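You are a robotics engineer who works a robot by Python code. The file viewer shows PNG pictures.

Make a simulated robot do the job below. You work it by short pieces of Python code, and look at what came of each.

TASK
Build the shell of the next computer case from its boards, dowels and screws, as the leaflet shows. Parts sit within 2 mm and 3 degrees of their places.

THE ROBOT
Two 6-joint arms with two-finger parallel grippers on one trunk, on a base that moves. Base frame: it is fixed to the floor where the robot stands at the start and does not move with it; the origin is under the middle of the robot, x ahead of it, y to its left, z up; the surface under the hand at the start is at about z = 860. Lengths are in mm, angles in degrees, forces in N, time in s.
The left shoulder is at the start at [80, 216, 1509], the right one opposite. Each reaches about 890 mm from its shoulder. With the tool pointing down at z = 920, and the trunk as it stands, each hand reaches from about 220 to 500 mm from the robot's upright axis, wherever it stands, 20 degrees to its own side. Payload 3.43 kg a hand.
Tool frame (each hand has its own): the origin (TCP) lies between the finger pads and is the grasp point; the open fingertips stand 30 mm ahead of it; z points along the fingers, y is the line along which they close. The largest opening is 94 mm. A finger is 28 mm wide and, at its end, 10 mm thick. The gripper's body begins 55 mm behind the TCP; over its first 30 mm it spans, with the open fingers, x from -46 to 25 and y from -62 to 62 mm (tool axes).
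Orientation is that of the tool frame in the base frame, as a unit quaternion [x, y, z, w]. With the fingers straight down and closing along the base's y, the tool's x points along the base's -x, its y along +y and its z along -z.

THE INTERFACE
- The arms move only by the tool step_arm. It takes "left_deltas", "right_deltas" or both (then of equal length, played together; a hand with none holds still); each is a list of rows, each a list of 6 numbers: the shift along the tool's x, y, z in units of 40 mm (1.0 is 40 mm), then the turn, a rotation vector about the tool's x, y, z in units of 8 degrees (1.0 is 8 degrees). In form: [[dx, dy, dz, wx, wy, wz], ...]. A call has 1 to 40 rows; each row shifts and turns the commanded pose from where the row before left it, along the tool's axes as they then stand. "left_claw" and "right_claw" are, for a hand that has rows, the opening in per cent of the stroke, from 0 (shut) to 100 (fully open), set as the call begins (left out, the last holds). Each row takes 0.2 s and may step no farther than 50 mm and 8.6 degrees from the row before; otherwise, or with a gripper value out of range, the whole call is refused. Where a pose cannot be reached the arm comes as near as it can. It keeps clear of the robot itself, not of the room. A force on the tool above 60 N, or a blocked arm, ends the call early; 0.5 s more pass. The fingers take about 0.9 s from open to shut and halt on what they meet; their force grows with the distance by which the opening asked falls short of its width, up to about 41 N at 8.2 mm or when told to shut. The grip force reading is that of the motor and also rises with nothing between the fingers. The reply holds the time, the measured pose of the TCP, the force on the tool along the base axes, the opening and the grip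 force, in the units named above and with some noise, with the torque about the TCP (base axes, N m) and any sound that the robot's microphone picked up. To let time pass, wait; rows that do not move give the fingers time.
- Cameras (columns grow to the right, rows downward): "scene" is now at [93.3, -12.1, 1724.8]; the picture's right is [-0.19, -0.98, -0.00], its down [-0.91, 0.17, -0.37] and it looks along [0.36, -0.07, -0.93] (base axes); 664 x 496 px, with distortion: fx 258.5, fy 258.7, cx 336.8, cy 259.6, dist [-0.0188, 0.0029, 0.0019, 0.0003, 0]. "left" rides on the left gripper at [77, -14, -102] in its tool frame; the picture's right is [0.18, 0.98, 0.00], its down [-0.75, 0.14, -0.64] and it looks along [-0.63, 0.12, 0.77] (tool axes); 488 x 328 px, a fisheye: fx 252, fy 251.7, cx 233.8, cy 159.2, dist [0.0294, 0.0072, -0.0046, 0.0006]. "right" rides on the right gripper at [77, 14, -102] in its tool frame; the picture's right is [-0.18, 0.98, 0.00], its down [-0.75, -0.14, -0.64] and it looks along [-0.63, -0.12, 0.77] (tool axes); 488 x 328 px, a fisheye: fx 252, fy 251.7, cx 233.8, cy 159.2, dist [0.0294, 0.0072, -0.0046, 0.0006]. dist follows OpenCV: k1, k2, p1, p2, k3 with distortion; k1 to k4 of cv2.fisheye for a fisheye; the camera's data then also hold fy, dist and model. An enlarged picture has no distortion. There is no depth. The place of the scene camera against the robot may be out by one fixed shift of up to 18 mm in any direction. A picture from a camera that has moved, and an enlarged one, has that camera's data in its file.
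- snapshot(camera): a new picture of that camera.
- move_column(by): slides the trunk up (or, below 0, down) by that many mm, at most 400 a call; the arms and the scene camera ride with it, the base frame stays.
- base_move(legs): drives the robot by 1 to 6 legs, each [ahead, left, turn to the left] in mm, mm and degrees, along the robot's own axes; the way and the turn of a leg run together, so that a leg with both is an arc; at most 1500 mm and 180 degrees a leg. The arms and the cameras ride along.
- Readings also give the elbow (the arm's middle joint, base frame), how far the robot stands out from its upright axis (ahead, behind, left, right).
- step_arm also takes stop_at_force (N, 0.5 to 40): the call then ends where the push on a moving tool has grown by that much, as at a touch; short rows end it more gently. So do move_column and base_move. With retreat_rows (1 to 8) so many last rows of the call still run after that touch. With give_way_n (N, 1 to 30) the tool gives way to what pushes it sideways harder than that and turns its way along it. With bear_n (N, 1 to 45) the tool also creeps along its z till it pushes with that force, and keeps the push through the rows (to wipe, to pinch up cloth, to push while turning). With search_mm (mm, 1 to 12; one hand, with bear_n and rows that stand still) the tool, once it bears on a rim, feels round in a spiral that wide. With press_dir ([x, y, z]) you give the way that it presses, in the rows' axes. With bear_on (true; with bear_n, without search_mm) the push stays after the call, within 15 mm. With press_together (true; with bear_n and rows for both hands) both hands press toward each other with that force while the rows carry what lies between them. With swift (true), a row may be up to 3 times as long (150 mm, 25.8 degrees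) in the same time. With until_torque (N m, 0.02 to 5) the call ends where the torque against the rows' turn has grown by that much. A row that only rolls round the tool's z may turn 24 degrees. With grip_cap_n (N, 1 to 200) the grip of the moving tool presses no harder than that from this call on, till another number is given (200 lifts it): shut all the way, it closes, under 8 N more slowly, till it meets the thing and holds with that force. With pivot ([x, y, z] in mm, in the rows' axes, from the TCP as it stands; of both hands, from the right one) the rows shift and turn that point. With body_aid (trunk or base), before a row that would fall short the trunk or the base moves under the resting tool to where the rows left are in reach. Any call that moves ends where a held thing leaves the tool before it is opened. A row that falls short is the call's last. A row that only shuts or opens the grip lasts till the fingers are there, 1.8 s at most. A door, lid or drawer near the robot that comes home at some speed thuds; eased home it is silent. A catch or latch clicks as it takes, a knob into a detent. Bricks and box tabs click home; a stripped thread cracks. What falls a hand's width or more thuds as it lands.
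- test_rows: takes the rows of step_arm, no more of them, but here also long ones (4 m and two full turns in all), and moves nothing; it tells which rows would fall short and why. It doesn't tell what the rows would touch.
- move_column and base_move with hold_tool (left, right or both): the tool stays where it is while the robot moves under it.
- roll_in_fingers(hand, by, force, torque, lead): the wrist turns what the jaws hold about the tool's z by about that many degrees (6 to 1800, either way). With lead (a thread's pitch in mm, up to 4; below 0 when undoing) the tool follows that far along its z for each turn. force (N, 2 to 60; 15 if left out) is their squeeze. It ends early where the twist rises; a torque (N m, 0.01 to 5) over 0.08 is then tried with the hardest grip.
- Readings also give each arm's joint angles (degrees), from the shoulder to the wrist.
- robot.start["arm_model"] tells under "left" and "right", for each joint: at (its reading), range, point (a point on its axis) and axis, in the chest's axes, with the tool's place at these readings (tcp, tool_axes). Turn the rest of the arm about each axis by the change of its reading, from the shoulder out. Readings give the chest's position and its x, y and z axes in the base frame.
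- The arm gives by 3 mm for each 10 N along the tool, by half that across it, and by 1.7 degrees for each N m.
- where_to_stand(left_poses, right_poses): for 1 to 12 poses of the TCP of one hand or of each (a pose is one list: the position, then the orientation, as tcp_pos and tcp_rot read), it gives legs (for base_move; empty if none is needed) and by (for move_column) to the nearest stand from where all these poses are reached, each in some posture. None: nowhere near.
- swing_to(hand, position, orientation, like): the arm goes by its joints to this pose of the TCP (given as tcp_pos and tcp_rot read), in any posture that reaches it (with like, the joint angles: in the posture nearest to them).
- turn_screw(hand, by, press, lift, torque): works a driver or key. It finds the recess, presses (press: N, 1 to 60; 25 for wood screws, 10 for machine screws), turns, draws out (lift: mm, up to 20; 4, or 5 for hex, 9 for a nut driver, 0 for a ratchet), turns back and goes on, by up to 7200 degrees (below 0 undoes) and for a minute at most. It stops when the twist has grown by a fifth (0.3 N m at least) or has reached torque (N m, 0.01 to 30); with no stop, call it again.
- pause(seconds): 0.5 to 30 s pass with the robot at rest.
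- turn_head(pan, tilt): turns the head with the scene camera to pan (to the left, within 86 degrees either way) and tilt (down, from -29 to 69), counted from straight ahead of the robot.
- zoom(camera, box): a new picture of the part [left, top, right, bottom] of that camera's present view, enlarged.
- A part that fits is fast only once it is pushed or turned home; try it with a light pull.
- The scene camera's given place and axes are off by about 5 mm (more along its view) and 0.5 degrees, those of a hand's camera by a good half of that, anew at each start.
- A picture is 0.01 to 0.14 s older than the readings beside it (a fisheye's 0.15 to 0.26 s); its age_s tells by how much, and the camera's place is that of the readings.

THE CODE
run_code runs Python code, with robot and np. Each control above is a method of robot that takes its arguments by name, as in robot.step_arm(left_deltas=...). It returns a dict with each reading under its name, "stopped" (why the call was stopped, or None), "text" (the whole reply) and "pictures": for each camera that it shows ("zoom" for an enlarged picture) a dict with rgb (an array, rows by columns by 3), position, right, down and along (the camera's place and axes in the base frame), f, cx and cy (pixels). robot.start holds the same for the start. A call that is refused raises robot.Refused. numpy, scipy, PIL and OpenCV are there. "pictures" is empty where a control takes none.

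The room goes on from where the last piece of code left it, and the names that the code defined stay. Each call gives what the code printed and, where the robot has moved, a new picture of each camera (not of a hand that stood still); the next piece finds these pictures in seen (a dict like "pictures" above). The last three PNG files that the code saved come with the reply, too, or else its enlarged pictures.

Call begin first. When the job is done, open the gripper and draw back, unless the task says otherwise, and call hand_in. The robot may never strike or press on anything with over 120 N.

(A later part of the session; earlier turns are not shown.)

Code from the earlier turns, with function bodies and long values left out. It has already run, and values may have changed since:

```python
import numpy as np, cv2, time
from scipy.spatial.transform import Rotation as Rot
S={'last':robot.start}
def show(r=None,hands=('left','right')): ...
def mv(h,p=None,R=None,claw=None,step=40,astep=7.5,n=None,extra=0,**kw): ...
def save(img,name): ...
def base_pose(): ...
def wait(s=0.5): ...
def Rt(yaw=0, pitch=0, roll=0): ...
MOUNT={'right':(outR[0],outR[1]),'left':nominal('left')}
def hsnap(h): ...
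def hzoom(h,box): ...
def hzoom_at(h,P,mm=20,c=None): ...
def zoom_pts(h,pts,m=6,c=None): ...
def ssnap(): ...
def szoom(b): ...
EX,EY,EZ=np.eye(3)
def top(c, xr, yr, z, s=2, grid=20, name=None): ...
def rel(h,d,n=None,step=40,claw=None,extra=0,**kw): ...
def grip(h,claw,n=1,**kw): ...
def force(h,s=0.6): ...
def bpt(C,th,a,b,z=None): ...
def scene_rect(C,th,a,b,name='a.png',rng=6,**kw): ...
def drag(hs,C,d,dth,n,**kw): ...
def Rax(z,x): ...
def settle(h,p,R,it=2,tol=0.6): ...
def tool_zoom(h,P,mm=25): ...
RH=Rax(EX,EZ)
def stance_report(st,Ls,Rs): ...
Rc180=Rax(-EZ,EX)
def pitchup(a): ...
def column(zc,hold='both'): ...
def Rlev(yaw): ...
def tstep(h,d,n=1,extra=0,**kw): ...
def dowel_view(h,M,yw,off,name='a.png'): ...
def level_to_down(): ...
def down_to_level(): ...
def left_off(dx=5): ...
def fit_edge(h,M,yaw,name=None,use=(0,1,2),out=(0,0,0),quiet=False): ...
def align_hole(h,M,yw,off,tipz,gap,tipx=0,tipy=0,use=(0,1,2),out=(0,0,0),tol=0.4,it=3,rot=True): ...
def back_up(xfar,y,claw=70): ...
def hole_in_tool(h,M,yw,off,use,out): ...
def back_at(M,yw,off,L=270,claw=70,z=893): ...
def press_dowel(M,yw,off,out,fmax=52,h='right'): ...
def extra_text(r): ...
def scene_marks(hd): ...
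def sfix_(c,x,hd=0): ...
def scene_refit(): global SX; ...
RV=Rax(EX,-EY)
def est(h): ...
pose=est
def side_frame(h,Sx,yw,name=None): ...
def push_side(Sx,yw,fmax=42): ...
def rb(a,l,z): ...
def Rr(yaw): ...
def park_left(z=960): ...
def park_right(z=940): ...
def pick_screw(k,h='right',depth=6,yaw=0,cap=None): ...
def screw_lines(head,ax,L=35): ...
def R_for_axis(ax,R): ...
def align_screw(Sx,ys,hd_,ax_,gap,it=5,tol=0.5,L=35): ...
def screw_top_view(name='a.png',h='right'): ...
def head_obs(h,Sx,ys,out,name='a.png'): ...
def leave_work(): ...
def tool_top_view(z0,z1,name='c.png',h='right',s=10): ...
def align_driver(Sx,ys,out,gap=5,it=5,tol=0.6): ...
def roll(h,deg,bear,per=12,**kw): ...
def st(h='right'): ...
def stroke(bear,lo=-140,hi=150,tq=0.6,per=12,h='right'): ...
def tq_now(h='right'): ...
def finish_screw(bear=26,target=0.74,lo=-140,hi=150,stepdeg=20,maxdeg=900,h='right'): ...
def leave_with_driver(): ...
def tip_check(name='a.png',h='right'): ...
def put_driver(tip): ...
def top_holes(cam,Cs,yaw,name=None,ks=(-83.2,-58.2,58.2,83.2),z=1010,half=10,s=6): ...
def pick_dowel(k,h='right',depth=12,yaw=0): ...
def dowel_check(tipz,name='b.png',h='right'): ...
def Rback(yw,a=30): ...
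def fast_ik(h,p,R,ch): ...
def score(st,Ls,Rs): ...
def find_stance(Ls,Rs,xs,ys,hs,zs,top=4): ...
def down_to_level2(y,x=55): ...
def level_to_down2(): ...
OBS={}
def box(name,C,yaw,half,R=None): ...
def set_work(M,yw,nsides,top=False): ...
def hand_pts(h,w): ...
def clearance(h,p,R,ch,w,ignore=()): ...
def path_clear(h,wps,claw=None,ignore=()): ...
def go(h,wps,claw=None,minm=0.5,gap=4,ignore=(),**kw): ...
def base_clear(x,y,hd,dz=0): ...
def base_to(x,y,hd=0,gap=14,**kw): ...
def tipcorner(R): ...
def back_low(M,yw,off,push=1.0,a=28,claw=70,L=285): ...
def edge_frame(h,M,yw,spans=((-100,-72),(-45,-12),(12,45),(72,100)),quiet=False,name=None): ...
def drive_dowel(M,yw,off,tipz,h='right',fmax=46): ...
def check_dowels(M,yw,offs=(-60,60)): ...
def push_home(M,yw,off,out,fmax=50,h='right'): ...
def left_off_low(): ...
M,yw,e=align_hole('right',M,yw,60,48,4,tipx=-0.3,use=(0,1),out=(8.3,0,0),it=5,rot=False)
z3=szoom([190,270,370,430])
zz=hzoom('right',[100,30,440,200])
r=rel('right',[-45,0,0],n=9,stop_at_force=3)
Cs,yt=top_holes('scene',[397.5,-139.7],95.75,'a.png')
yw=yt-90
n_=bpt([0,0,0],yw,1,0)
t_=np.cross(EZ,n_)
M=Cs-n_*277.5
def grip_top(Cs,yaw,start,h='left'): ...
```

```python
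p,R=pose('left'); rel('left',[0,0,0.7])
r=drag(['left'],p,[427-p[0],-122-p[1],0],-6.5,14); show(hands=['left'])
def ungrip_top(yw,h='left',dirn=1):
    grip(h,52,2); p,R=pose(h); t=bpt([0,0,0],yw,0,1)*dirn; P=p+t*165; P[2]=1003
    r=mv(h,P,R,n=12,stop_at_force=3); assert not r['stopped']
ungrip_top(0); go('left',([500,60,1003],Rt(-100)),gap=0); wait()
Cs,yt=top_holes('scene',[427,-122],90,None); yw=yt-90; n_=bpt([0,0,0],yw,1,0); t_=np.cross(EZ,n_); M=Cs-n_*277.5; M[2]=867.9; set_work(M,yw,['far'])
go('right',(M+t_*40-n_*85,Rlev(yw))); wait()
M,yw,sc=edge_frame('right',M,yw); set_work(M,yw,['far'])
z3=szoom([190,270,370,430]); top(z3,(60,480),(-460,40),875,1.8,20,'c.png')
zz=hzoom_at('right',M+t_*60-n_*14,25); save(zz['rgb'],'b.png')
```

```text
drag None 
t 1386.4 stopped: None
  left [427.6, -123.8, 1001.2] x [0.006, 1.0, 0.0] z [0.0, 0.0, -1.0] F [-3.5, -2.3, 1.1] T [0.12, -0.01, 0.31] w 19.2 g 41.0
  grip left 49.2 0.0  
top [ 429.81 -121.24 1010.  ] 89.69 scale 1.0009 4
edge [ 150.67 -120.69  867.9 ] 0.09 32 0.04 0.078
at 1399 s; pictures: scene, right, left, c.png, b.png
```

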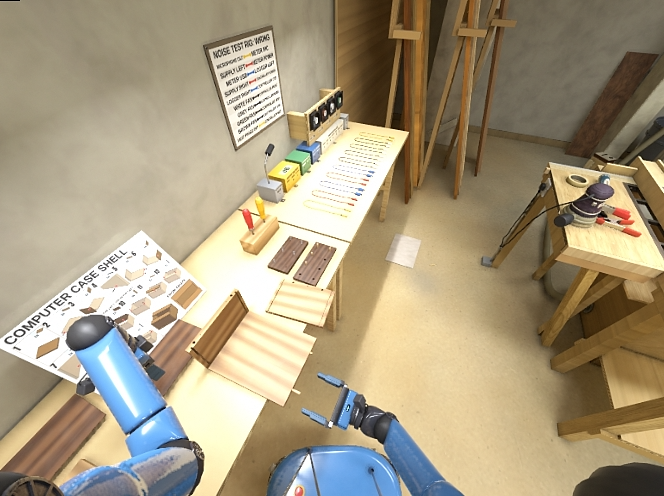

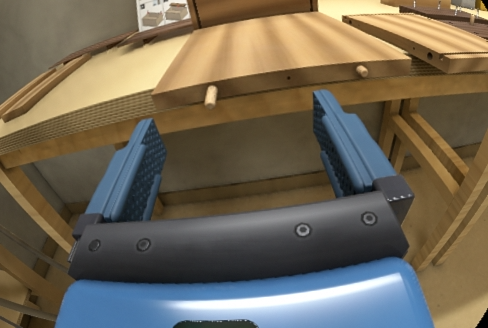

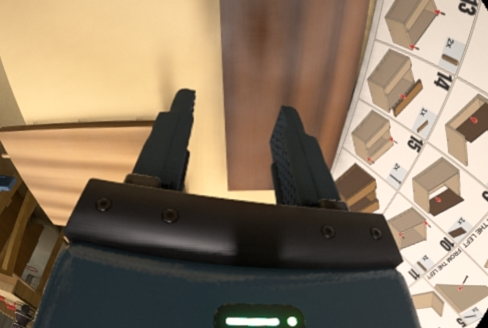

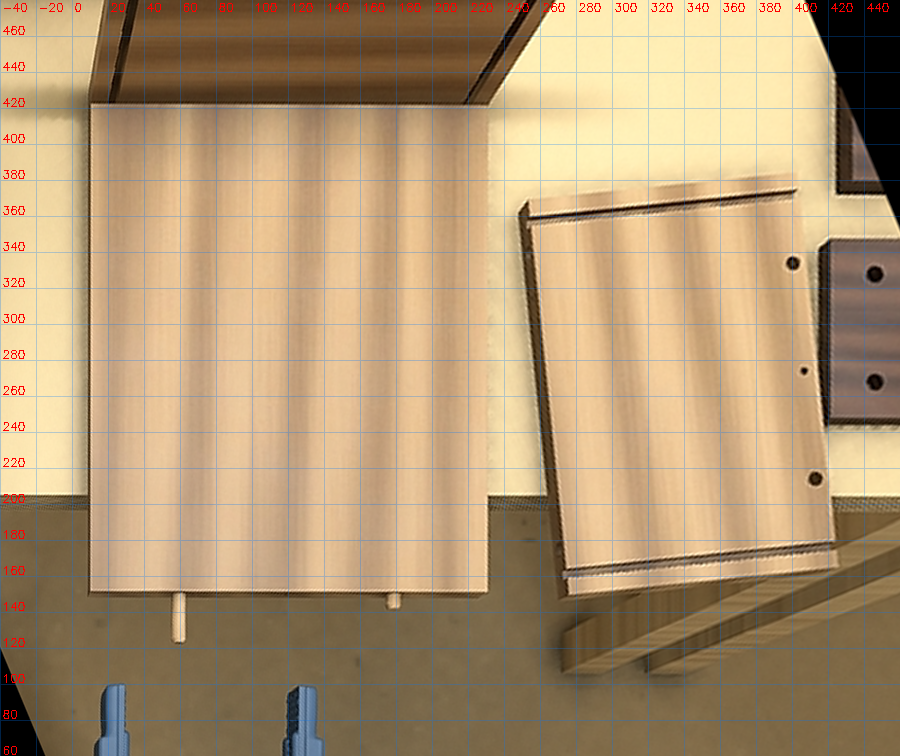

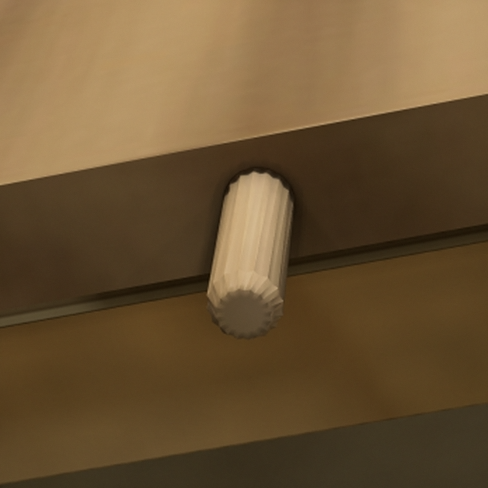

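```python
box('S2',[267,-339,867.5],6,[110,75,7.5])
go('left',[([530,0,1000],Rt(-120)),([520,-60,985],Rc180)],claw=70)
back_low(M,yw,60,push=2.5)
def push_home(M,yw,off,out,fmax=49.5,h='right'):
    sp=((-45,-12),(10,30)) 
    def meas(M,yw):
        if off<0: M,yw=fit_edge(h,M,yw,None,use=(1,2),quiet=True)
        else: M,yw,sc=edge_frame(h,M,yw,((-100,-72),(-45,-12),(10,30)),True); assert sc>0.05
        p,R=pose(h); return M,yw,R.inv().apply(M+bpt([0,0,0],yw,0,1)*off-p)
    def step(dz,F):
        Ft=pose(h)[1].inv().apply(F); lat=np.clip(0.13*Ft[:2],-1,1)*(np.abs(Ft[:2])>1.0)
        r=tstep(h,[lat[0],lat[1],dz],2,extra=3)
        if r['stopped']: raise RuntimeError(r['stopped'])
        F=np.array(r[h+'_mean force']); return F,-F@pose(h)[1].apply(EZ)
    n=bpt([0,0,0],yw,1,0); H=M+np.cross(EZ,n)*off
    go(h,(H-n*(30+out+20),Rlev(yw))); grip(h,0,2); assert S['last'][h+'_width']<1
    go(h,(H-n*(30+out+6),Rlev(yw)),gap=0); wait()
    for i in range(5):
        M,yw,e=meas(M,yw); print('  before push',e)
        if np.hypot(e[0],e[1])<0.8: break
        tstep(h,[e[0]*0.9,e[1]*0.9,0]); wait()
    f=0; F=np.zeros(3)
    for i in range(40):
        F,f=step(4 if f<33 else (2.5 if f<fmax-6 else 1.2),F)
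        if i%2==0 or f>40:
            M,yw,e=meas(M+[1.2 if 5<f<40 else 0,0,0],yw); print('  F',F,'out',round(e[2]-30,1),e[:2],'yaw',round(yw,2))
            if f>5 and (abs(e[1])>2.5 or abs(e[0])>5): print('off centre'); break
        if f>fmax-1: break
    tstep(h,[0,0,-30],10); tstep(h,[0,0,-25],2); wait()
    return M-[f*0.26,0,0],yw
M,yw,sc=edge_frame('right',M-[1,0,0],yw)
M,yw=push_home(M,yw,60,28)
set_work(M,yw,['far']); zz=hzoom('right',[100,30,440,200]); save(zz['rgb'],'b.png')
```

```text
backing [461.48 -59.49 896.87] [3.08, 0.09, 0.14]
edge [ 152.19 -122.17  867.9 ] 0.22 32 0.23 0.078
  grip right 0.1 30.3  
  before push [-0.21  1.48 61.78]
  before push [-0.07 -0.06 60.92]
  F [-0.81  0.15 -0.06] out 26.5 [-0.41 -0.81] yaw 0.37
  F [-9.79  0.45 -0.25] out 24.3 [0.13 0.55] yaw 0.44
  F [-15.99   0.6    2.66] out 22.5 [-0.18  1.39] yaw 0.31
  F [-21.49   0.41   0.7 ] out 19.4 [0.87 0.47] yaw 0.04
  F [-28.22  -1.12   1.2 ] out 17.2 [ 1.17 -0.04] yaw -0.07
  F [-33.29   0.24  -0.22] out 15.0 [2.48 1.15] yaw -0.11
  F [-37.22  -0.88  -0.83] out 11.5 [4.31 0.88] yaw -0.14
  F [-41.43   0.55   1.98] out 11.3 [5.34 2.27] yaw 0.09
off centre
at 1435 s; pictures: scene, right, left, b.png
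```

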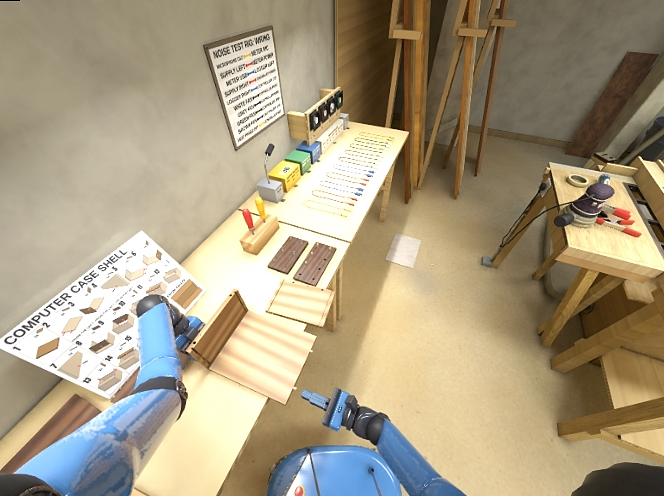

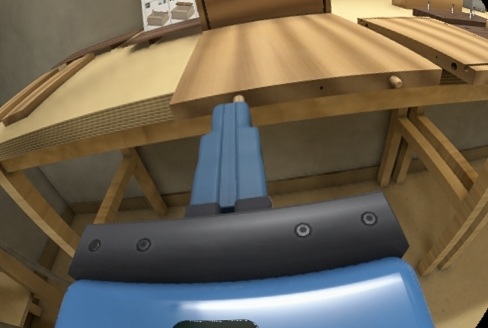

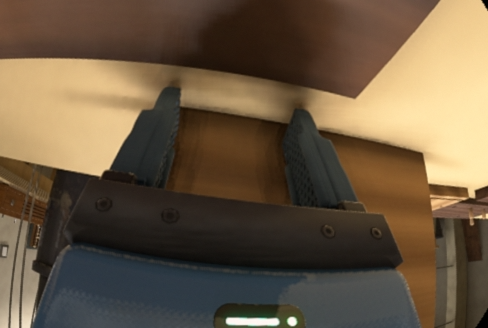

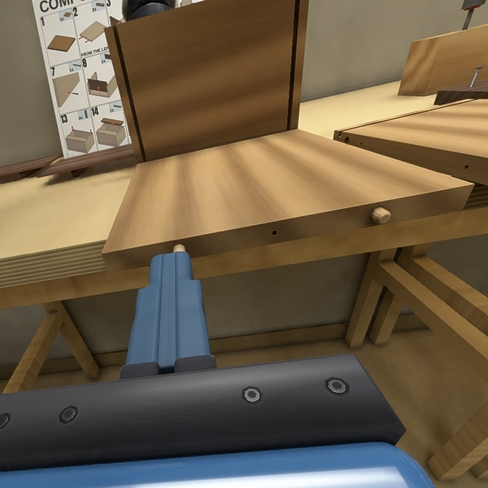

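```python
import inspect
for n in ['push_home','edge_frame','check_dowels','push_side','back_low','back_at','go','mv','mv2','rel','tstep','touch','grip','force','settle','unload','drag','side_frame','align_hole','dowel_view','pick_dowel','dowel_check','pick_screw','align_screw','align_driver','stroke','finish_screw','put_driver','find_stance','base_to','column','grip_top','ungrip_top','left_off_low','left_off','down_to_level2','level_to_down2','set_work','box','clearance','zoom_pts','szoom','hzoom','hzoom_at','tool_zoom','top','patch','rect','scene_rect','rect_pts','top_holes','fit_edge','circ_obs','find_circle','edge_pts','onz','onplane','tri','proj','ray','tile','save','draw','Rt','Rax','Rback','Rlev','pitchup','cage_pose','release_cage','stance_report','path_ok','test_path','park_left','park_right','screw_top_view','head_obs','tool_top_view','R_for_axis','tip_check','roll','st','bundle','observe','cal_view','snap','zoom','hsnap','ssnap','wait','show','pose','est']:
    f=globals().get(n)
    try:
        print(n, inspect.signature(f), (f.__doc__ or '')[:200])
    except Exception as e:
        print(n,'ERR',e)
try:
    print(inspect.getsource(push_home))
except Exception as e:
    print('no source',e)
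print(M,yw)
show()
```

```text
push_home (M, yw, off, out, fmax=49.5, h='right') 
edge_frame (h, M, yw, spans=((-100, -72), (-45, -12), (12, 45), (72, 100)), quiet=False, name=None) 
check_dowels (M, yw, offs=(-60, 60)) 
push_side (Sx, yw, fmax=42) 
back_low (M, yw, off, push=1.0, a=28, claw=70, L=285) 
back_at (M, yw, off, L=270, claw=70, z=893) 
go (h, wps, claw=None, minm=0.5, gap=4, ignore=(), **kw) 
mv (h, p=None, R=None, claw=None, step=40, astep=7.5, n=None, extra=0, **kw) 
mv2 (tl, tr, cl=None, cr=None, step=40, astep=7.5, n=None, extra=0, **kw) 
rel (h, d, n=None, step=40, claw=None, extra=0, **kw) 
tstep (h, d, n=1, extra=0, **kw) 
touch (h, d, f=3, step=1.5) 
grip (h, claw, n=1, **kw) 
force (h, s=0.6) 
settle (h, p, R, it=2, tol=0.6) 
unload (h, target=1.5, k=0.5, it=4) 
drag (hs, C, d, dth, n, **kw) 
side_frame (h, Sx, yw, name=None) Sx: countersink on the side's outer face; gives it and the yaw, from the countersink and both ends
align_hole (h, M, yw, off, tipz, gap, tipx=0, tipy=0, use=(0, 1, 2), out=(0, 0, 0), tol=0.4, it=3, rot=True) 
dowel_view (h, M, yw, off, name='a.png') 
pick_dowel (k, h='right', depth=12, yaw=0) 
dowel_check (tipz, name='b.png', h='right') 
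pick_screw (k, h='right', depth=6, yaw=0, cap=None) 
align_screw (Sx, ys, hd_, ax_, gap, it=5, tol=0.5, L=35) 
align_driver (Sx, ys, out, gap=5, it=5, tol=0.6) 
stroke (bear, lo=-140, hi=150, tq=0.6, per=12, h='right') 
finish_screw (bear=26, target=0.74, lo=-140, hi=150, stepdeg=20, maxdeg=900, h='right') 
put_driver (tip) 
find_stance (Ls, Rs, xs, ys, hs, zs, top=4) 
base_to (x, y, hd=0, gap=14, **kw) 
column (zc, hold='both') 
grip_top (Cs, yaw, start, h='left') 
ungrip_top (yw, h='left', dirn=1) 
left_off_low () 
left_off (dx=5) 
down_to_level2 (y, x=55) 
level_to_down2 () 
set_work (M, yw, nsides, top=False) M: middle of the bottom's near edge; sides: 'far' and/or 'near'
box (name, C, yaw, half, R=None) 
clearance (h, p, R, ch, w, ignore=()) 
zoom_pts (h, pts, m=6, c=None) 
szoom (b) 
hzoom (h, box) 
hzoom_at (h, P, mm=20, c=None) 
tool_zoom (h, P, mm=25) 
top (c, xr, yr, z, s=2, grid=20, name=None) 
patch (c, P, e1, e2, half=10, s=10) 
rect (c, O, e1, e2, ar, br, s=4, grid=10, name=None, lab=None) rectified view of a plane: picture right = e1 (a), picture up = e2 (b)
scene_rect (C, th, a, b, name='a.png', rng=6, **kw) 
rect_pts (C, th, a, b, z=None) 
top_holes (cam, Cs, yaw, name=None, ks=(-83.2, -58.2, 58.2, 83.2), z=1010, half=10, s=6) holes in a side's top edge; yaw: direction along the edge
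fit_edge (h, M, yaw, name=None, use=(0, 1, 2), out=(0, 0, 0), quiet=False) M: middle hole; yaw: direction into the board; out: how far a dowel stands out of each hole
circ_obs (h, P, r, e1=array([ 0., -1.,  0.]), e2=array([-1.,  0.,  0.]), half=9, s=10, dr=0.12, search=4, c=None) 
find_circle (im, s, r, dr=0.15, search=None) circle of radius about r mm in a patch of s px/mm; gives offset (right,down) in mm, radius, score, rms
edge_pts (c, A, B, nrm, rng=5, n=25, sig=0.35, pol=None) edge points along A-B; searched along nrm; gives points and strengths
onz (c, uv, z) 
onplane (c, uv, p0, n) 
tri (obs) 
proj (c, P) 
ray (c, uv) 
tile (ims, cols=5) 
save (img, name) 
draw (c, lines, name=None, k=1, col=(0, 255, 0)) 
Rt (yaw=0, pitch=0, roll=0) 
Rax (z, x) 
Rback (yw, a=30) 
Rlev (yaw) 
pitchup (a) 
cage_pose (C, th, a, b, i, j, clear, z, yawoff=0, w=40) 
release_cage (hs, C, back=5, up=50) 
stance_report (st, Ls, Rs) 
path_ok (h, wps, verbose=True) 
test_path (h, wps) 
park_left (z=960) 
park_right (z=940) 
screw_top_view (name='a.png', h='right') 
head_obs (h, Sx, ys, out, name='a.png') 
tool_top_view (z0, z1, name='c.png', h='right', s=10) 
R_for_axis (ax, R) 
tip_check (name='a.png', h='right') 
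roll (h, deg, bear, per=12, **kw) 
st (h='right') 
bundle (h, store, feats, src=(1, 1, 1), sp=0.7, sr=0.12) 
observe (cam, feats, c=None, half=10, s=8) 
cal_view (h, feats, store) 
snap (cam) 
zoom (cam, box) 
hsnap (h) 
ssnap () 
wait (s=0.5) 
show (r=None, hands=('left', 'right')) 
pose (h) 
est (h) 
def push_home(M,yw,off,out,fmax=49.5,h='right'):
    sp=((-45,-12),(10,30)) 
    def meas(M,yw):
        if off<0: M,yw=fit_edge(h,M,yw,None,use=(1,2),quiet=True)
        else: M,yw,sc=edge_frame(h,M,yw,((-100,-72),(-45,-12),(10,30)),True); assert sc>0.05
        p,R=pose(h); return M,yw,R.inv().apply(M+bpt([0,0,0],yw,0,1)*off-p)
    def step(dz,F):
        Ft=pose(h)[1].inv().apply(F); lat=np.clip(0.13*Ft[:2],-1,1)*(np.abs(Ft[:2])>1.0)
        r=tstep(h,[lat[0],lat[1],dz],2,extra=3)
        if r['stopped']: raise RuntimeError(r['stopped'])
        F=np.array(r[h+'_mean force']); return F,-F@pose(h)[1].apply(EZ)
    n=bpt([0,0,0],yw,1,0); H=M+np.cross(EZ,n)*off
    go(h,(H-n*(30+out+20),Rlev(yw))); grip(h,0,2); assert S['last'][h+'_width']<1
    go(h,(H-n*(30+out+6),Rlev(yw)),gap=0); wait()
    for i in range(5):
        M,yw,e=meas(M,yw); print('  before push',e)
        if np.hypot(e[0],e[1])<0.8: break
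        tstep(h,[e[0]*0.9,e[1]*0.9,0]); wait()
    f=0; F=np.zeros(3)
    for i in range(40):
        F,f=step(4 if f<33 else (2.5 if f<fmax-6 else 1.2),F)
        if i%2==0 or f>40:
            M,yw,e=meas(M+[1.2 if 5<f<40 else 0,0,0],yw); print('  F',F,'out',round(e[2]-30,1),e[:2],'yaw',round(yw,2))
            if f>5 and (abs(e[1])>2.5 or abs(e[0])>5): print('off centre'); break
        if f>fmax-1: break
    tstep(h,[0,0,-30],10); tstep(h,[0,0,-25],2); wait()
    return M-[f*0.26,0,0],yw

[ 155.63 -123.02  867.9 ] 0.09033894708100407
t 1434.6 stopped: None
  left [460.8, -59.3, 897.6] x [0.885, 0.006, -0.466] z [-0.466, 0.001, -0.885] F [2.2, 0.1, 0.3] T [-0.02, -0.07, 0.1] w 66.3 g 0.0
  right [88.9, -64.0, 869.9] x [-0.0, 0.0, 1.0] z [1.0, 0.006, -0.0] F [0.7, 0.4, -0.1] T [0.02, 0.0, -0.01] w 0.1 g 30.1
at 1435 s; pictures: none, as the robot has not moved
```

```python
c=ssnap(); save(c['rgb'],'a.png')
print(MOUNT)
```

```text
{'right': (array([ 79.19,  14.38, -99.39]), array([[-0.18, -0.75, -0.63],
       [ 0.98, -0.14, -0.12],
       [-0.  , -0.64,  0.77]])), 'left': (array([  77.  ,  -14.45, -101.7 ]), array([[ 0.18, -0.75, -0.63],
       [ 0.98,  0.14,  0.12],
       [ 0.  , -0.64,  0.77]]))}
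at 1435 s; pictures: a.png
```

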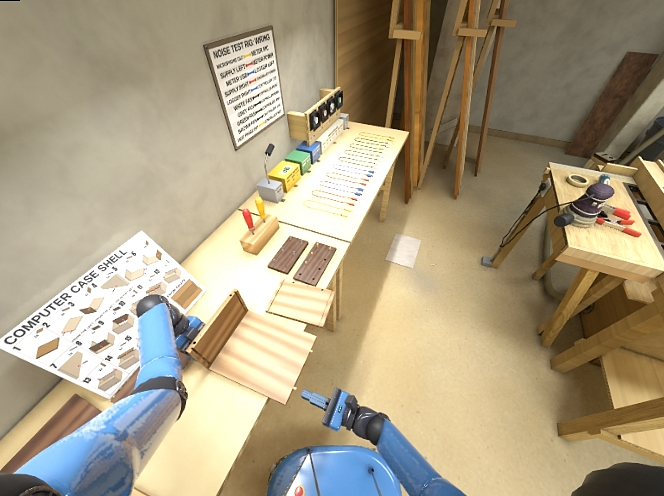

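```python
for k,v in OBS.items(): print(k,v[0],v[1].as_euler('xyz',degrees=True).round(1),v[2])
```

```text
bench [ 510. -600.  820.] [0. 0. 0.] [ 305. 1130.   40.]
wall [ 865.    0. 1200.] [0. 0. 0.] [  50. 2000. 1000.]
dowels [ 297. -529.  875.] [0. 0. 0.] [ 52. 108.  16.]
screws [ 424. -529.  877.] [0. 0. 0.] [50. 98. 19.]
stand [ 578. -568.  895.] [0. 0. 0.] [ 36. 100.  35.]
red [ 590. -524.  995.] [0. 0. 0.] [20. 20. 66.]
yellow [ 590. -610.  995.] [0. 0. 0.] [20. 20. 66.]
leaflet [ 700.41  -40.   1000.45] [  0. -62.   0.] [160. 212.   6.]
P1 [558.  35. 869.] [0. 0. 0.] [ 72. 145.  10.]
P2 [662. 350. 869.] [0. 0. 0.] [ 72. 145.  10.]
rails [415. 400. 867.] [0. 0. 0.] [160. 112.   8.]
bottom [ 290.63 -122.81  867.5 ] [0.  0.  0.1] [135.  110.    7.5]
S2 [ 267.  -339.   867.5] [0. 0. 6.] [110.   75.    7.5]
far [ 433.13 -122.59  935.  ] [0.  0.  0.1] [  7.5 110.   75. ]
at 1435 s; pictures: none, as the robot has not moved
```

```python
def push_home2(M,yw,off,out,fmax=49.5,h='right',high=1.5):
    def meas(M,yw):
        if off<0: M,yw=fit_edge(h,M,yw,None,use=(1,2),quiet=True)
        else: M,yw,sc=edge_frame(h,M,yw,((-100,-72),(-45,-12),(10,30)),True); assert sc>0.05
        p,R=pose(h); return M,yw,R.inv().apply(M+bpt([0,0,0],yw,0,1)*off-p)
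    def step(dz,F):
        Ft=pose(h)[1].inv().apply(F); lat=np.clip(0.13*Ft[:2],-1,1)*(np.abs(Ft[:2])>1.0)
        r=tstep(h,[lat[0],lat[1],dz],2,extra=3)
        if r['stopped']: raise RuntimeError(r['stopped'])
        F=np.array(r[h+'_mean force']); return F,-F@pose(h)[1].apply(EZ)
    n=bpt([0,0,0],yw,1,0); H=M+np.cross(EZ,n)*off
    assert S['last'][h+'_width']<1
    go(h,(H-n*(30+out+7)+[0,0,high],Rlev(yw)),gap=0); wait()
    for i in range(5):
        M,yw,e=meas(M,yw); print('  before push',e)
        if np.hypot(e[0]+high,e[1])<0.8: break
        tstep(h,[(e[0]+high)*0.9,e[1]*0.9,0]); wait()
    f=0; F=np.zeros(3)
    for i in range(40):
        F,f=step(4 if f<36 else (2.5 if f<fmax-5 else 1.2),F); print('  F',F,pose(h)[0],S['last']['left_wrist_force'])
        if 20<f<24 or 33<f<38 or f>44:
            M,yw,e=meas(M+[3 if f<40 else 0,0,0],yw); print('     out',round(e[2]-30,1),e[:2],'yaw',round(yw,2))
            if abs(e[1])>3 or abs(e[0])>7: print('off centre'); break
        if f>fmax-1: break
    tstep(h,[0,0,-30],10); tstep(h,[0,0,-25],2); wait()
    return M-[f*0.26,0,0],yw
M,yw,sc=edge_frame('right',M,yw,((-100,-72),(-45,-12),(10,30)))
print(pose('left')[0]-M)
print(dowel_view('right',M,yw,60,'a.png'))
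```

```text
edge [ 151.59 -127.34  867.9 ] 1.5 24 0.37 0.079
[309.38  67.82  29.52]
  dowel stands out 8.93 r 3.3 sc 0.022
8.925285959044242
at 1435 s; pictures: a.png
```

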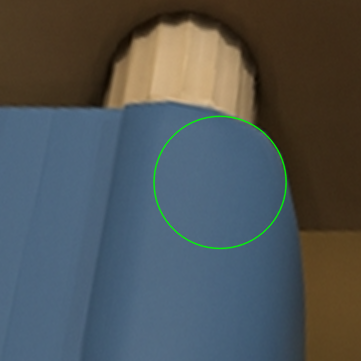

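```python
M,yw=push_home2(M,yw,60,11)
M,yw=check_dowels(M,yw)
```

```text
before push [-1.9   0.57 49.49]
  F [ 0.29 -0.03 -0.37] [105.85 -69.85 868.51] [3.4, 0.3, 0.0]
  F [ 0.24 -0.48  0.48] [108.83 -68.4  869.17] [3.0, -0.5, -0.5]
  F [-7.04  0.02 -0.21] [109.8  -68.05 868.85] [5.0, 0.6, -0.4]
  F [-10.45   0.36   0.06] [111.27 -67.21 867.44] [7.3, 0.6, 0.4]
  F [-15.65   1.66   1.6 ] [113.23 -66.99 866.94] [11.6, -0.5, -0.2]
  F [-21.     0.35   1.22] [115.69 -66.32 866.79] [17.7, 1.0, -1.2]
     out 9.8 [1.28 0.1 ] yaw 0.34
  F [-25.45  -0.16  -0.82] [118.5  -66.35 864.91] [21.6, -0.3, -0.6]
  F [-29.89  -0.8    0.3 ] [119.8  -66.11 865.03] [25.3, -0.4, 0.1]
  F [-32.56  -0.77  -3.85] [121.9  -65.14 862.21] [32.0, 1.1, -0.9]
  F [-38.69  -1.01   0.83] [123.38 -64.56 862.85] [34.7, 0.6, -0.4]
  F [-38.82  -0.7   -1.37] [124.8  -64.37 862.  ] [37.0, 0.0, -0.5]
  F [-43.6   -1.83   3.67] [126.69 -63.92 862.29] [37.9, -0.2, 0.6]
  F [-44.2   -1.47   0.94] [127.1  -63.56 861.83] [40.0, 0.5, 0.4]
Traceback (most recent call last):
  File "code134", line 1, in <module>
    M,yw=push_home2(M,yw,60,11)
         ~~~~~~~~~~^^^^^^^^^^^^
  File "code133", line 22, in push_home2
    M,yw,e=meas(M+[3 if f<40 else 0,0,0],yw); print('     out',round(e[2]-30,1),e[:2],'yaw',round(yw,2))
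           ~~~~^^^^^^^^^^^^^^^^^^^^^^^^^^^^^
  File "code133", line 4, in meas
    else: M,yw,sc=edge_frame(h,M,yw,((-100,-72),(-45,-12),(10,30)),True); assert sc>0.05
                                                                                 ^^^^^^^
AssertionError
at 1451 s; pictures: scene, right, left, 3736_zoom.png, 3737_zoom.png, 3738_zoom.png
```

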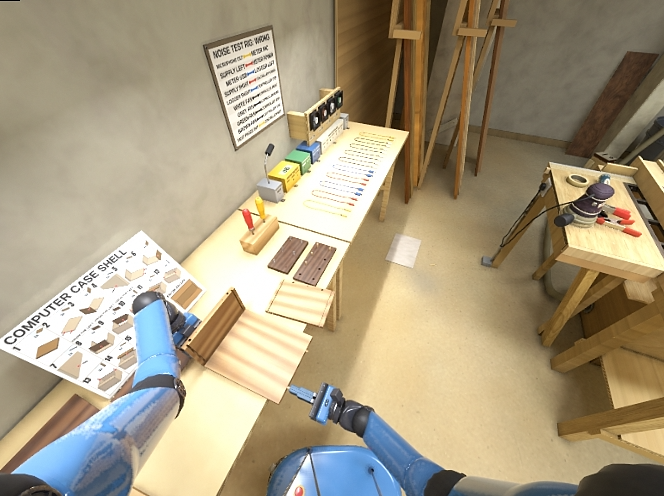

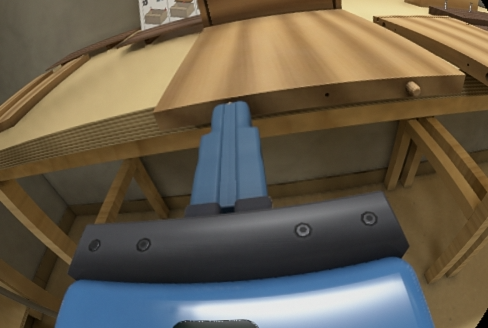

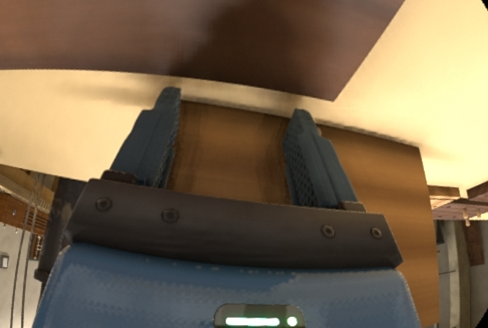

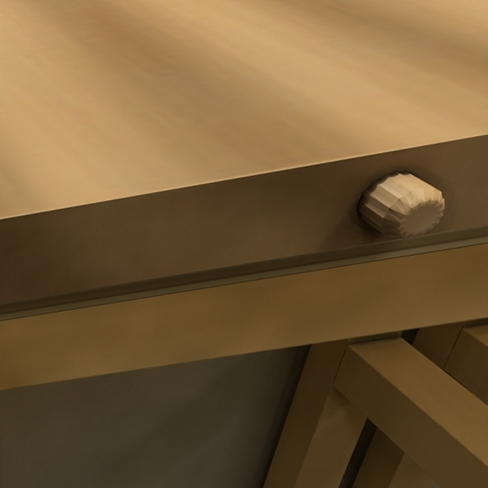

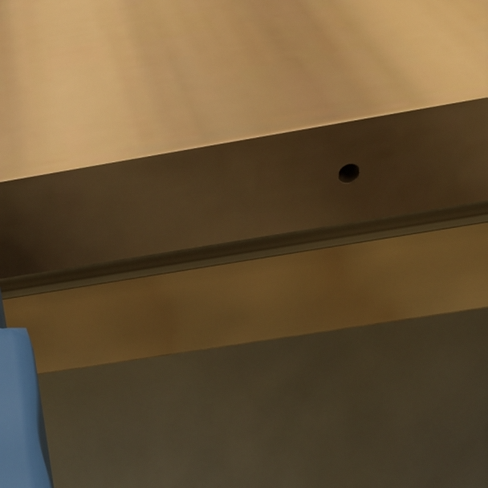

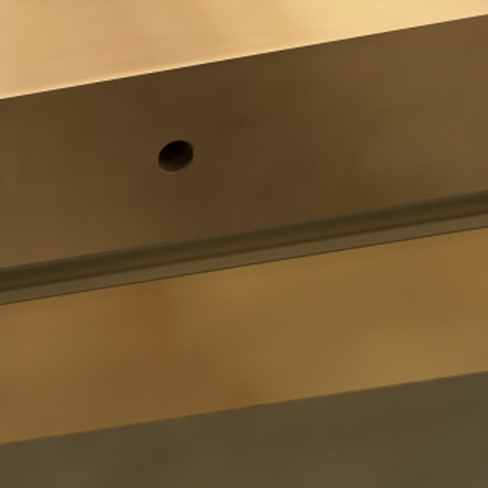

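```python
p,R=pose('right'); Mg=np.array([p[0]+38.5,p[1]-60,867.9])
M,yw,sc=edge_frame('right',Mg,0.3,((-100,-72),(-45,-12),(10,30)))
e=R.inv().apply(M+bpt([0,0,0],yw,0,1)*60-p); print(e,R.apply(EZ),S['last']['right_wrist_force'])
c=hsnap('right'); z=hzoom_at('right',M+[0,60,0],22,c); save(z['rgb'],'a.png')
z=zoom_pts('scene',[M+[-50,60,0],M+[20,90,0],M+[20,30,0]],4); save(z['rgb'],'b.png')
```

```text
edge [ 164.52 -121.91  867.9 ] -0.07 24 0.09 0.079
[ 6.3  -0.92 37.47] [ 1.    0.02 -0.01] [-43.3, 1.9, -0.5]
at 1451 s; pictures: a.png, b.png
```

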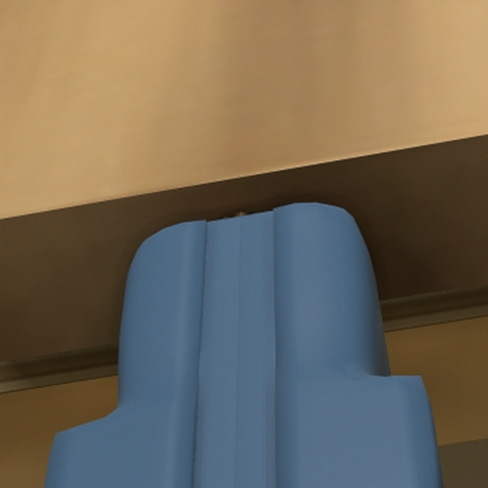

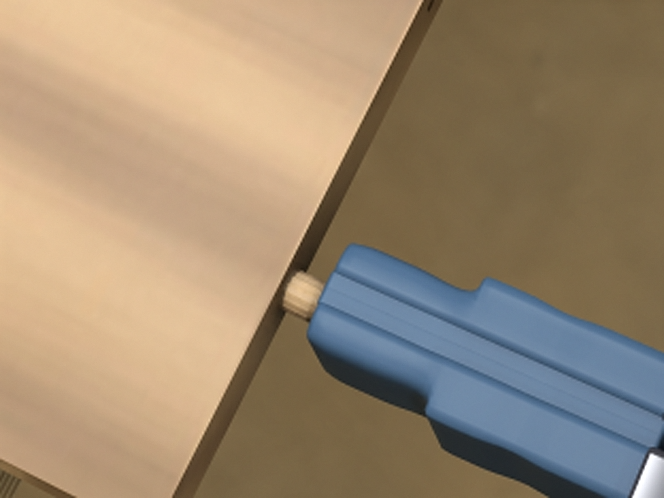

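```python
tstep('right',[0,0,-30],10); tstep('right',[0,0,-25],2); wait()
M,yw=check_dowels(M-[11,0,0],yw)
```

```text
edge [ 151.98 -125.88  867.9 ] 1.24 32 0.04 0.078
  dowel stands out 8.74 r 2.83 sc 0.044
  dowel stands out 8.95 r 2.84 sc 0.038
[np.float64(8.73955642571046), np.float64(8.94825919204428)]
at 1456 s; pictures: scene, right, left, a.png, b.png
```

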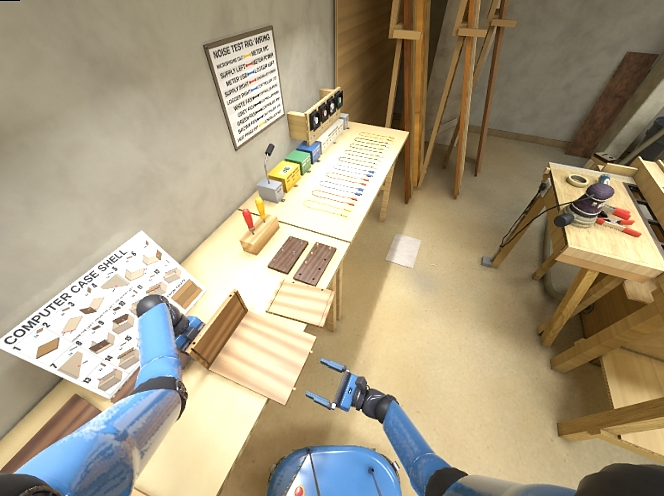

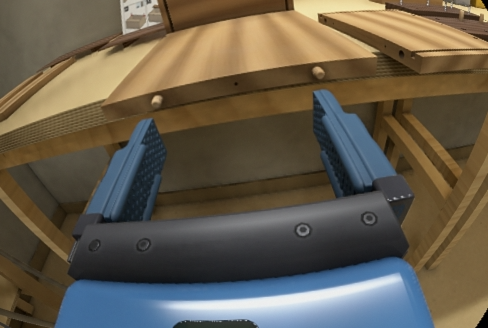

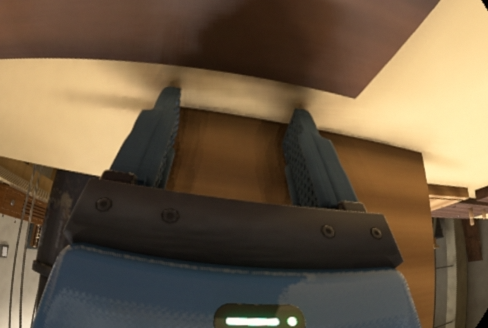

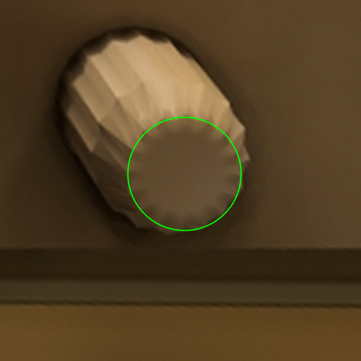

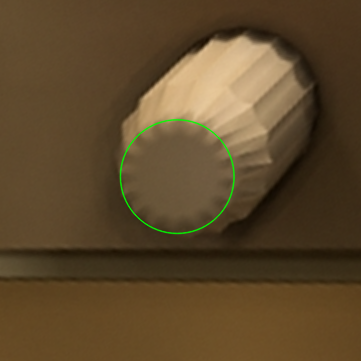

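```python
def push_home2(M,yw,off,out,fmax=49.5,h='right',high=1.5):
    def meas(M,yw):
        M,yw,sc=edge_frame(h,M,yw,((-100,-72),(-45,-12),(10,30)) if off>0 else ((-30,-10),(12,45),(72,100)),True)
        p,R=pose(h); return M,yw,R.inv().apply(M+bpt([0,0,0],yw,0,1)*off-p),sc
    def step(dz,F):
        Ft=pose(h)[1].inv().apply(F); lat=np.clip(0.1*Ft[:2],-1,1)*(np.abs(Ft[:2])>2.0)
        r=tstep(h,[lat[0],lat[1],dz],2,extra=2)
        if r['stopped']: raise RuntimeError(r['stopped'])
        F=np.array(r[h+'_wrist_force']); return F,-F@pose(h)[1].apply(EZ)
    n=bpt([0,0,0],yw,1,0); H=M+np.cross(EZ,n)*off
    go(h,(H-n*(30+out+22)+[0,0,high],Rlev(yw))); grip(h,0,2); assert S['last'][h+'_width']<1
    go(h,(H-n*(30+out+6)+[0,0,high],Rlev(yw)),gap=0); wait()
    for i in range(5):
        M,yw,e,sc=meas(M,yw); print('  before push',e); assert sc>0.05
        if np.hypot(e[0]+high,e[1])<0.8: break
        tstep(h,[(e[0]+high)*0.9,e[1]*0.9,0]); wait()
    f=0; F=np.zeros(3); M0=M.copy(); done=set()
    for i in range(40):
        F,f=step(4 if f<38 else (2.5 if f<fmax-4 else 1.2),F); p,R=pose(h); print('  F',F,p,S['last']['left_wrist_force'])
        if (f>30 and 1 not in done) or f>44:
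            done.add(1); Mg=p+n*(30+out-1)-np.cross(EZ,n)*off; Mg[2]=867.9
            M,yw,e,sc=meas(Mg,yw); print('     out',round(e[2]-30,1),e[:2],'yaw',round(yw,2),round(sc,3))
            if sc<0.05 or abs(e[1])>3 or abs(e[0])>8: print('off centre'); break
        if f>fmax-1: break
    tstep(h,[0,0,-30],10); tstep(h,[0,0,-25],2); wait()
    return M0,yw
M,yw=push_home2(M,yw,60,9,high=3)
M,yw=check_dowels(M,yw)
```

```text
grip right 0.0 31.4  
  before push [-3.58 -0.02 42.52]
  F [ 0.2 -0.6  0.4] [110.72 -65.08 872.48] [4.0, 0.1, -0.3]
  F [-7.  0.  1.] [110.74 -65.38 872.37] [4.9, -0.1, 0.0]
  F [-11.2  -2.1   1.7] [113.26 -65.09 871.64] [7.8, 0.5, 0.3]
  F [-19.4   1.8   6. ] [114.23 -64.04 872.19] [12.9, 0.2, -0.1]
  F [-21.4   1.8   3.5] [116.71 -63.6  870.95] [16.1, -0.4, 0.4]
  F [-24.9  -0.6  -2.4] [119.99 -62.49 869.06] [21.9, -1.0, -0.7]
  F [-27.2   2.5  -0.3] [120.62 -61.19 868.07] [26.1, -0.5, -0.3]
  F [-35.   -0.8  -0.1] [123.05 -61.46 868.89] [29.7, -0.6, 0.7]
     out 9.5 [-0.52  2.02] yaw -0.06 0.078
  F [-39.   -0.1   1.9] [125.22 -61.98 868.17] [34.0, 1.5, 0.4]
  F [-40.9  -0.9   2.3] [126.71 -60.75 868.07] [38.0, -0.3, 0.2]
  F [-45.3  -1.3   2. ] [127.55 -60.93 867.3 ] [39.6, -0.6, -0.4]
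     out 7.5 [0.95 1.26] yaw -0.09 0.078
  F [-48.4  -2.4   5.7] [129.37 -61.84 866.84] [41.8, 0.9, -1.3]
     out 7.0 [1.34 0.82] yaw -0.17 0.078
  F [-46.4  -0.1   0.4] [129.39 -60.97 867.11] [43.1, -1.3, 0.3]
     out 7.5 [1.24 1.09] yaw -0.27 0.078
  F [-51.   -2.1   0.2] [130.76 -60.45 866.58] [45.6, 0.3, 0.7]
     out 8.5 [1.98 2.09] yaw -0.01 0.079
edge [ 152.36 -125.99  867.9 ] 1.41 32 0.14 0.078
  dowel stands out 9.13 r 2.85 sc 0.044
  dowel stands out 9.03 r 2.85 sc 0.041
[np.float64(9.12938028320582), np.float64(9.032388536413007)]
at 1478 s; pictures: scene, right, a.png, b.png
```

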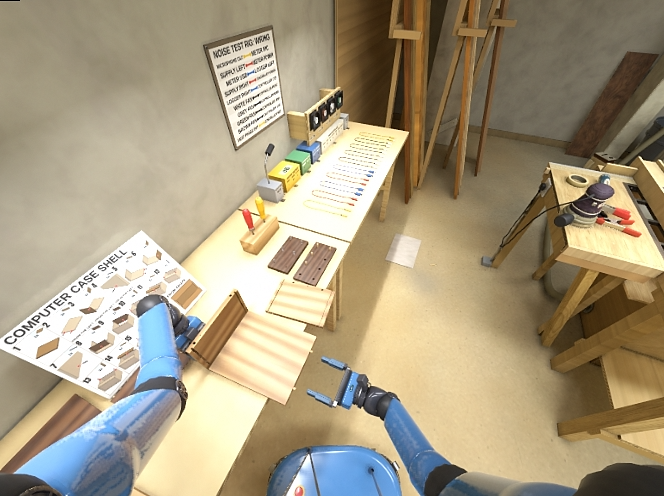

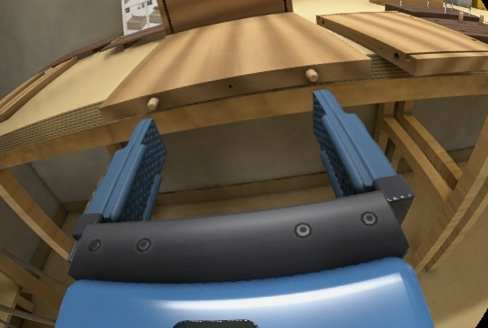

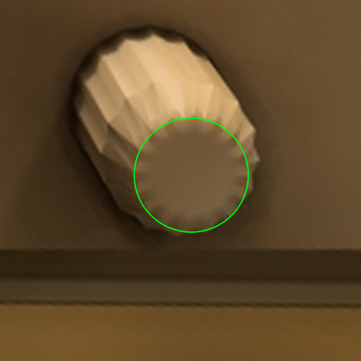

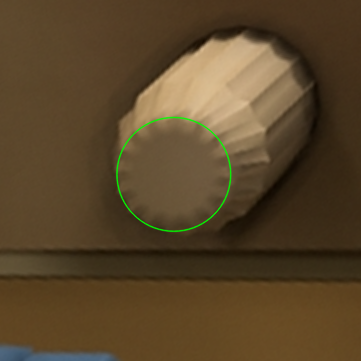

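```python
set_work(M,yw,['far'])
left_off_low(); wait(); show()
C2,th2=scene_rect(np.array([267,-339,875.]),6,220,150,'a.png')
print(C2,th2)
```

```text
t 1481.4 stopped: None
  left [527.7, -61.9, 983.8] x [1.0, -0.002, 0.0] z [0.0, -0.0, -1.0] F [-0.6, 0.3, -0.2] T [0.02, -0.01, 0.0] w 66.2 g 0.0
  right [76.8, -128.2, 861.8] x [-0.004, -0.001, 1.0] z [1.0, 0.004, 0.004] F [0.3, 0.3, -0.1] T [0.02, 0.01, 0.0] w 93.9 g 0.0
rect [ 266.86 -339.04  875.  ] 5.89 n 100 med 0.27
[ 266.86 -339.04  875.  ] 5.887959396662544
at 1481 s; pictures: scene, left, a.png
```

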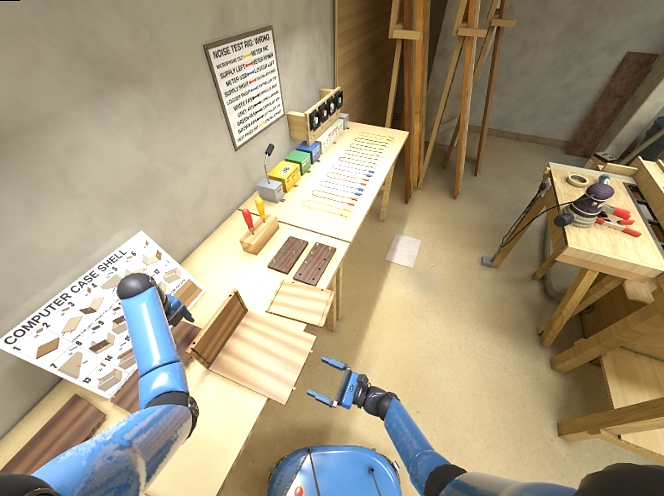

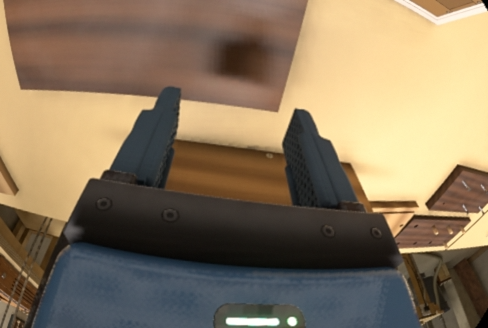

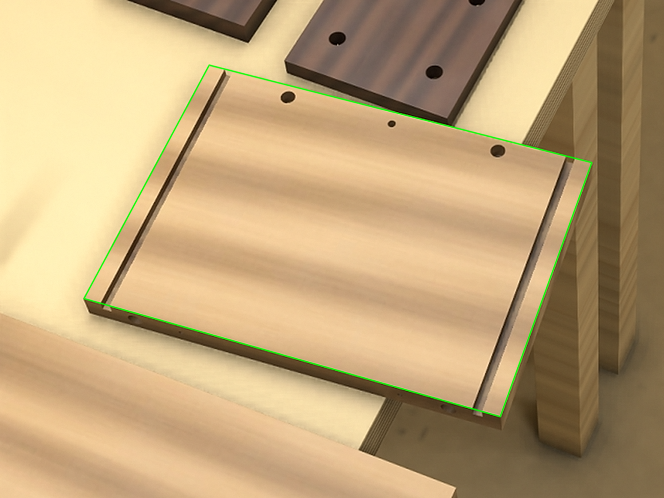

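```python
Rg=Rot.from_euler('z',th2,degrees=True)*Rax(EX,EY); Pg=bpt(C2,th2,-101,10,867.7)
print(Pg,RV.as_matrix().round(1),S['last']['right_joint angles'],S['last']['left_joint angles'])
Rs=[(Pg-[60,0,0],Rg),(Pg,Rg),(Pg+[0,0,120],Rg),(Pg+[0,0,120],RH)]
Ls=[((430,-126,1000),Rt(0)),((517,-245,1000),Rt(0))]
for st_ in [(-170,50,-57,1430),(-170,50,-57,1470),(-140,50,-57,1490),(-100,80,-57,1503)]: stance_report(st_,Ls,Rs)
Rp=Rlev(90); Rs2=[((225,-346,945),Rp),((225,-400,945),Rp),((200,-346,1040),Rp)]
Ls2=[((300,-80,960),Rt(0))]
st2=find_stance([],Rs2,range(-220,-100,30),range(-400,-50,50),range(-30,50,10),(1430,1470,1505))
stance_report(st2,Ls2,Rs2)
```

```text
[ 165.37 -339.45  867.7 ] [[ 0.  0.  1.]
 [-1.  0.  0.]
 [ 0. -1.  0.]] [-13.8, -2.7, 0.0, 46.6, 118.6, -65.7, 37.6] [31.5, 19.8, 0.0, 83.9, 0.0, -103.7, -144.9]
(-170, 50, -57, 1430)
   l [430, -126, 1000] [] wrist(robot) [474.0, 407.0]
   l [517, -245, 1000] [([20, 40, 63, 0, -102, 37], 13)] wrist(robot) [622.0, 415.0]
   r [105.0, -339.0, 868.0] [([-10, 4, 53, 112, -60, -39], 51), ([-10, 4, 53, -68, 60, 141], 31)] wrist(robot) [383.0, -164.0]
   r [165.0, -339.0, 868.0] [([-17, 13, 41, 120, -56, -46], 39), ([-17, 13, 41, -60, 56, 134], 38)] wrist(robot) [416.0, -113.0]
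   r [165.0, -339.0, 988.0] [([-17, 1, 81, 98, -47, -11], 66), ([-17, 1, 81, -82, 47, 169], 3)] wrist(robot) [416.0, -113.0]
   r [165.0, -339.0, 988.0] [([-20, -1, 84, 100, -38, 77], 63), ([-20, -1, 84, -80, 38, -103], 63)] wrist(robot) [398.0, -103.0]
(-170, 50, -57, 1470)
   l [430, -126, 1000] [([26, 15, 96, 0, -110, 31], 5)] wrist(robot) [474.0, 407.0]
   l [517, -245, 1000] [([20, 39, 56, 0, -95, 37], 20)] wrist(robot) [622.0, 415.0]
   r [105.0, -339.0, 868.0] [([-10, 13, 29, 119, -66, -54], 27), ([-10, 13, 29, -61, 66, 126], 27)] wrist(robot) [383.0, -164.0]
   r [165.0, -339.0, 868.0] [] wrist(robot) [416.0, -113.0]
   r [165.0, -339.0, 988.0] [([-17, 3, 71, 105, -48, -22], 59), ([-17, 3, 71, -75, 48, 158], 14)] wrist(robot) [416.0, -113.0]
   r [165.0, -339.0, 988.0] [([-20, 1, 74, 109, -40, 65], 55), ([-20, 1, 74, -71, 40, -115], 57)] wrist(robot) [398.0, -103.0]
(-140, 50, -57, 1490)
   l [430, -126, 1000] [([24, 10, 98, 0, -108, 33], 7)] wrist(robot) [458.0, 382.0]
   l [517, -245, 1000] [([18, 34, 61, 0, -96, 39], 19)] wrist(robot) [605.0, 390.0]
   r [105.0, -339.0, 868.0] [] wrist(robot) [367.0, -189.0]
   r [165.0, -339.0, 868.0] [] wrist(robot) [400.0, -138.0]
   r [165.0, -339.0, 988.0] [([-14, 1, 70, 106, -52, -25], 58), ([-14, 1, 70, -74, 52, 155], 17)] wrist(robot) [400.0, -138.0]
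   r [165.0, -339.0, 988.0] [([-16, -2, 73, 111, -44, 62], 53), ([-16, -2, 73, -69, 44, -118], 54)] wrist(robot) [381.0, -128.0]
(-100, 80, -57, 1503)
   l [430, -126, 1000] [([17, 8, 99, 0, -107, 40], 8)] wrist(robot) [461.0, 332.0]
   l [517, -245, 1000] [([13, 32, 63, 0, -95, 44], 20)] wrist(robot) [609.0, 340.0]
   r [105.0, -339.0, 868.0] [] wrist(robot) [370.0, -239.0]
   r [165.0, -339.0, 868.0] [] wrist(robot) [403.0, -188.0]
   r [165.0, -339.0, 988.0] [([-5, 1, 67, 103, -61, -26], 54), ([-5, 1, 67, -77, 61, 154], 18)] wrist(robot) [403.0, -188.0]
   r [165.0, -339.0, 988.0] [([-7, -2, 70, 107, -53, 62], 57), ([-7, -2, 70, -73, 53, -118], 54)] wrist(robot) [385.0, -178.0]
   [23.7, -190.0, -400.0, 0.0, 1430.0]
   [22.6, -160.0, -400.0, -10.0, 1430.0]
   [21.9, -220.0, -400.0, 10.0, 1430.0]
   [21.5, -130.0, -400.0, -20.0, 1430.0]
(-190, -400, 0, 1430)
   l [300, -80, 960] [([14, 12, 99, 0, -111, -14], 4)] wrist(robot) [490.0, 320.0]
   r [225, -346, 945] [([-11, 2, 72, 93, -80, 74], 35), ([-11, 2, 72, -87, 80, -106], 35)] wrist(robot) [415.0, -151.0]
   r [225, -400, 945] [([-2, 1, 73, 91, -88, 74], 27), ([-2, 1, 73, -89, 88, -106], 27)] wrist(robot) [415.0, -205.0]
   r [200, -346, 1040] [([-12, -6, 98, 90, -78, 92], 37), ([-12, -6, 98, -90, 78, -88], 37)] wrist(robot) [390.0, -151.0]
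at 1481 s; pictures: none, as the robot has not moved
```

```python
def park_left2(z=985,a=240,l=547):
    hd=base_pose()[2]; return (rb(a,l,z),Rt(hd+65,35))
pl,Rl=park_left2()
go('left',[((540,60,1000),Rt(90)*Rot.from_euler('z',0)),((530,130,995),Rt(40,20)),(pl,Rl)])
go('right',((15,-175,900),Rlev(0)),claw=50)
base_to(-90,199,-57); base_to(-170,50,-57); column(1430); show()
```

```text
wp [ 540.   60. 1000.] q [  45.95   12.74    0.     96.72   -0.01 -109.47 -249.32] worst -77.3
  wp [530. 130. 995.] q [  46.08    1.63    0.    107.56  -17.54  -98.64 -303.72] worst -131.7
  wp [507.53 195.41 985.  ] q [  63.8   -16.53    0.    118.83   -0.76  -67.31 -358.72] worst -186.7
Traceback (most recent call last):
  File "code140", line 4, in <module>
    go('left',[((540,60,1000),Rt(90)*Rot.from_euler('z',0)),((530,130,995),Rt(40,20)),(pl,Rl)])
    ~~^^^^^^^^^^^^^^^^^^^^^^^^^^^^^^^^^^^^^^^^^^^^^^^^^^^^^^^^^^^^^^^^^^^^^^^^^^^^^^^^^^^^^^^^^
  File "code116", line 57, in go
    return _go(h,wps,claw,minm,**kw)
  File "code43", line 11, in go
    path_ok(h,wps,True); raise RuntimeError('path not in reach %.1f %s'%(w,t))
                         ^^^^^^^^^^^^^^^^^^^^^^^^^^^^^^^^^^^^^^^^^^^^^^^^^^^^^
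RuntimeError: path not in reach -186.7 left hand would fall short: row 1, 2, 3, 4, 5, 6, 7 (row 1: joint 6 at its end (1 is at the shoulder); short by 8.0 mm and 6.0 degrees; the last pose is in reach with the trunk moved by -100.0 mm; with body_aid the robot looks for a place from which the rows are in reach)
at 1481 s; pictures: scene
```

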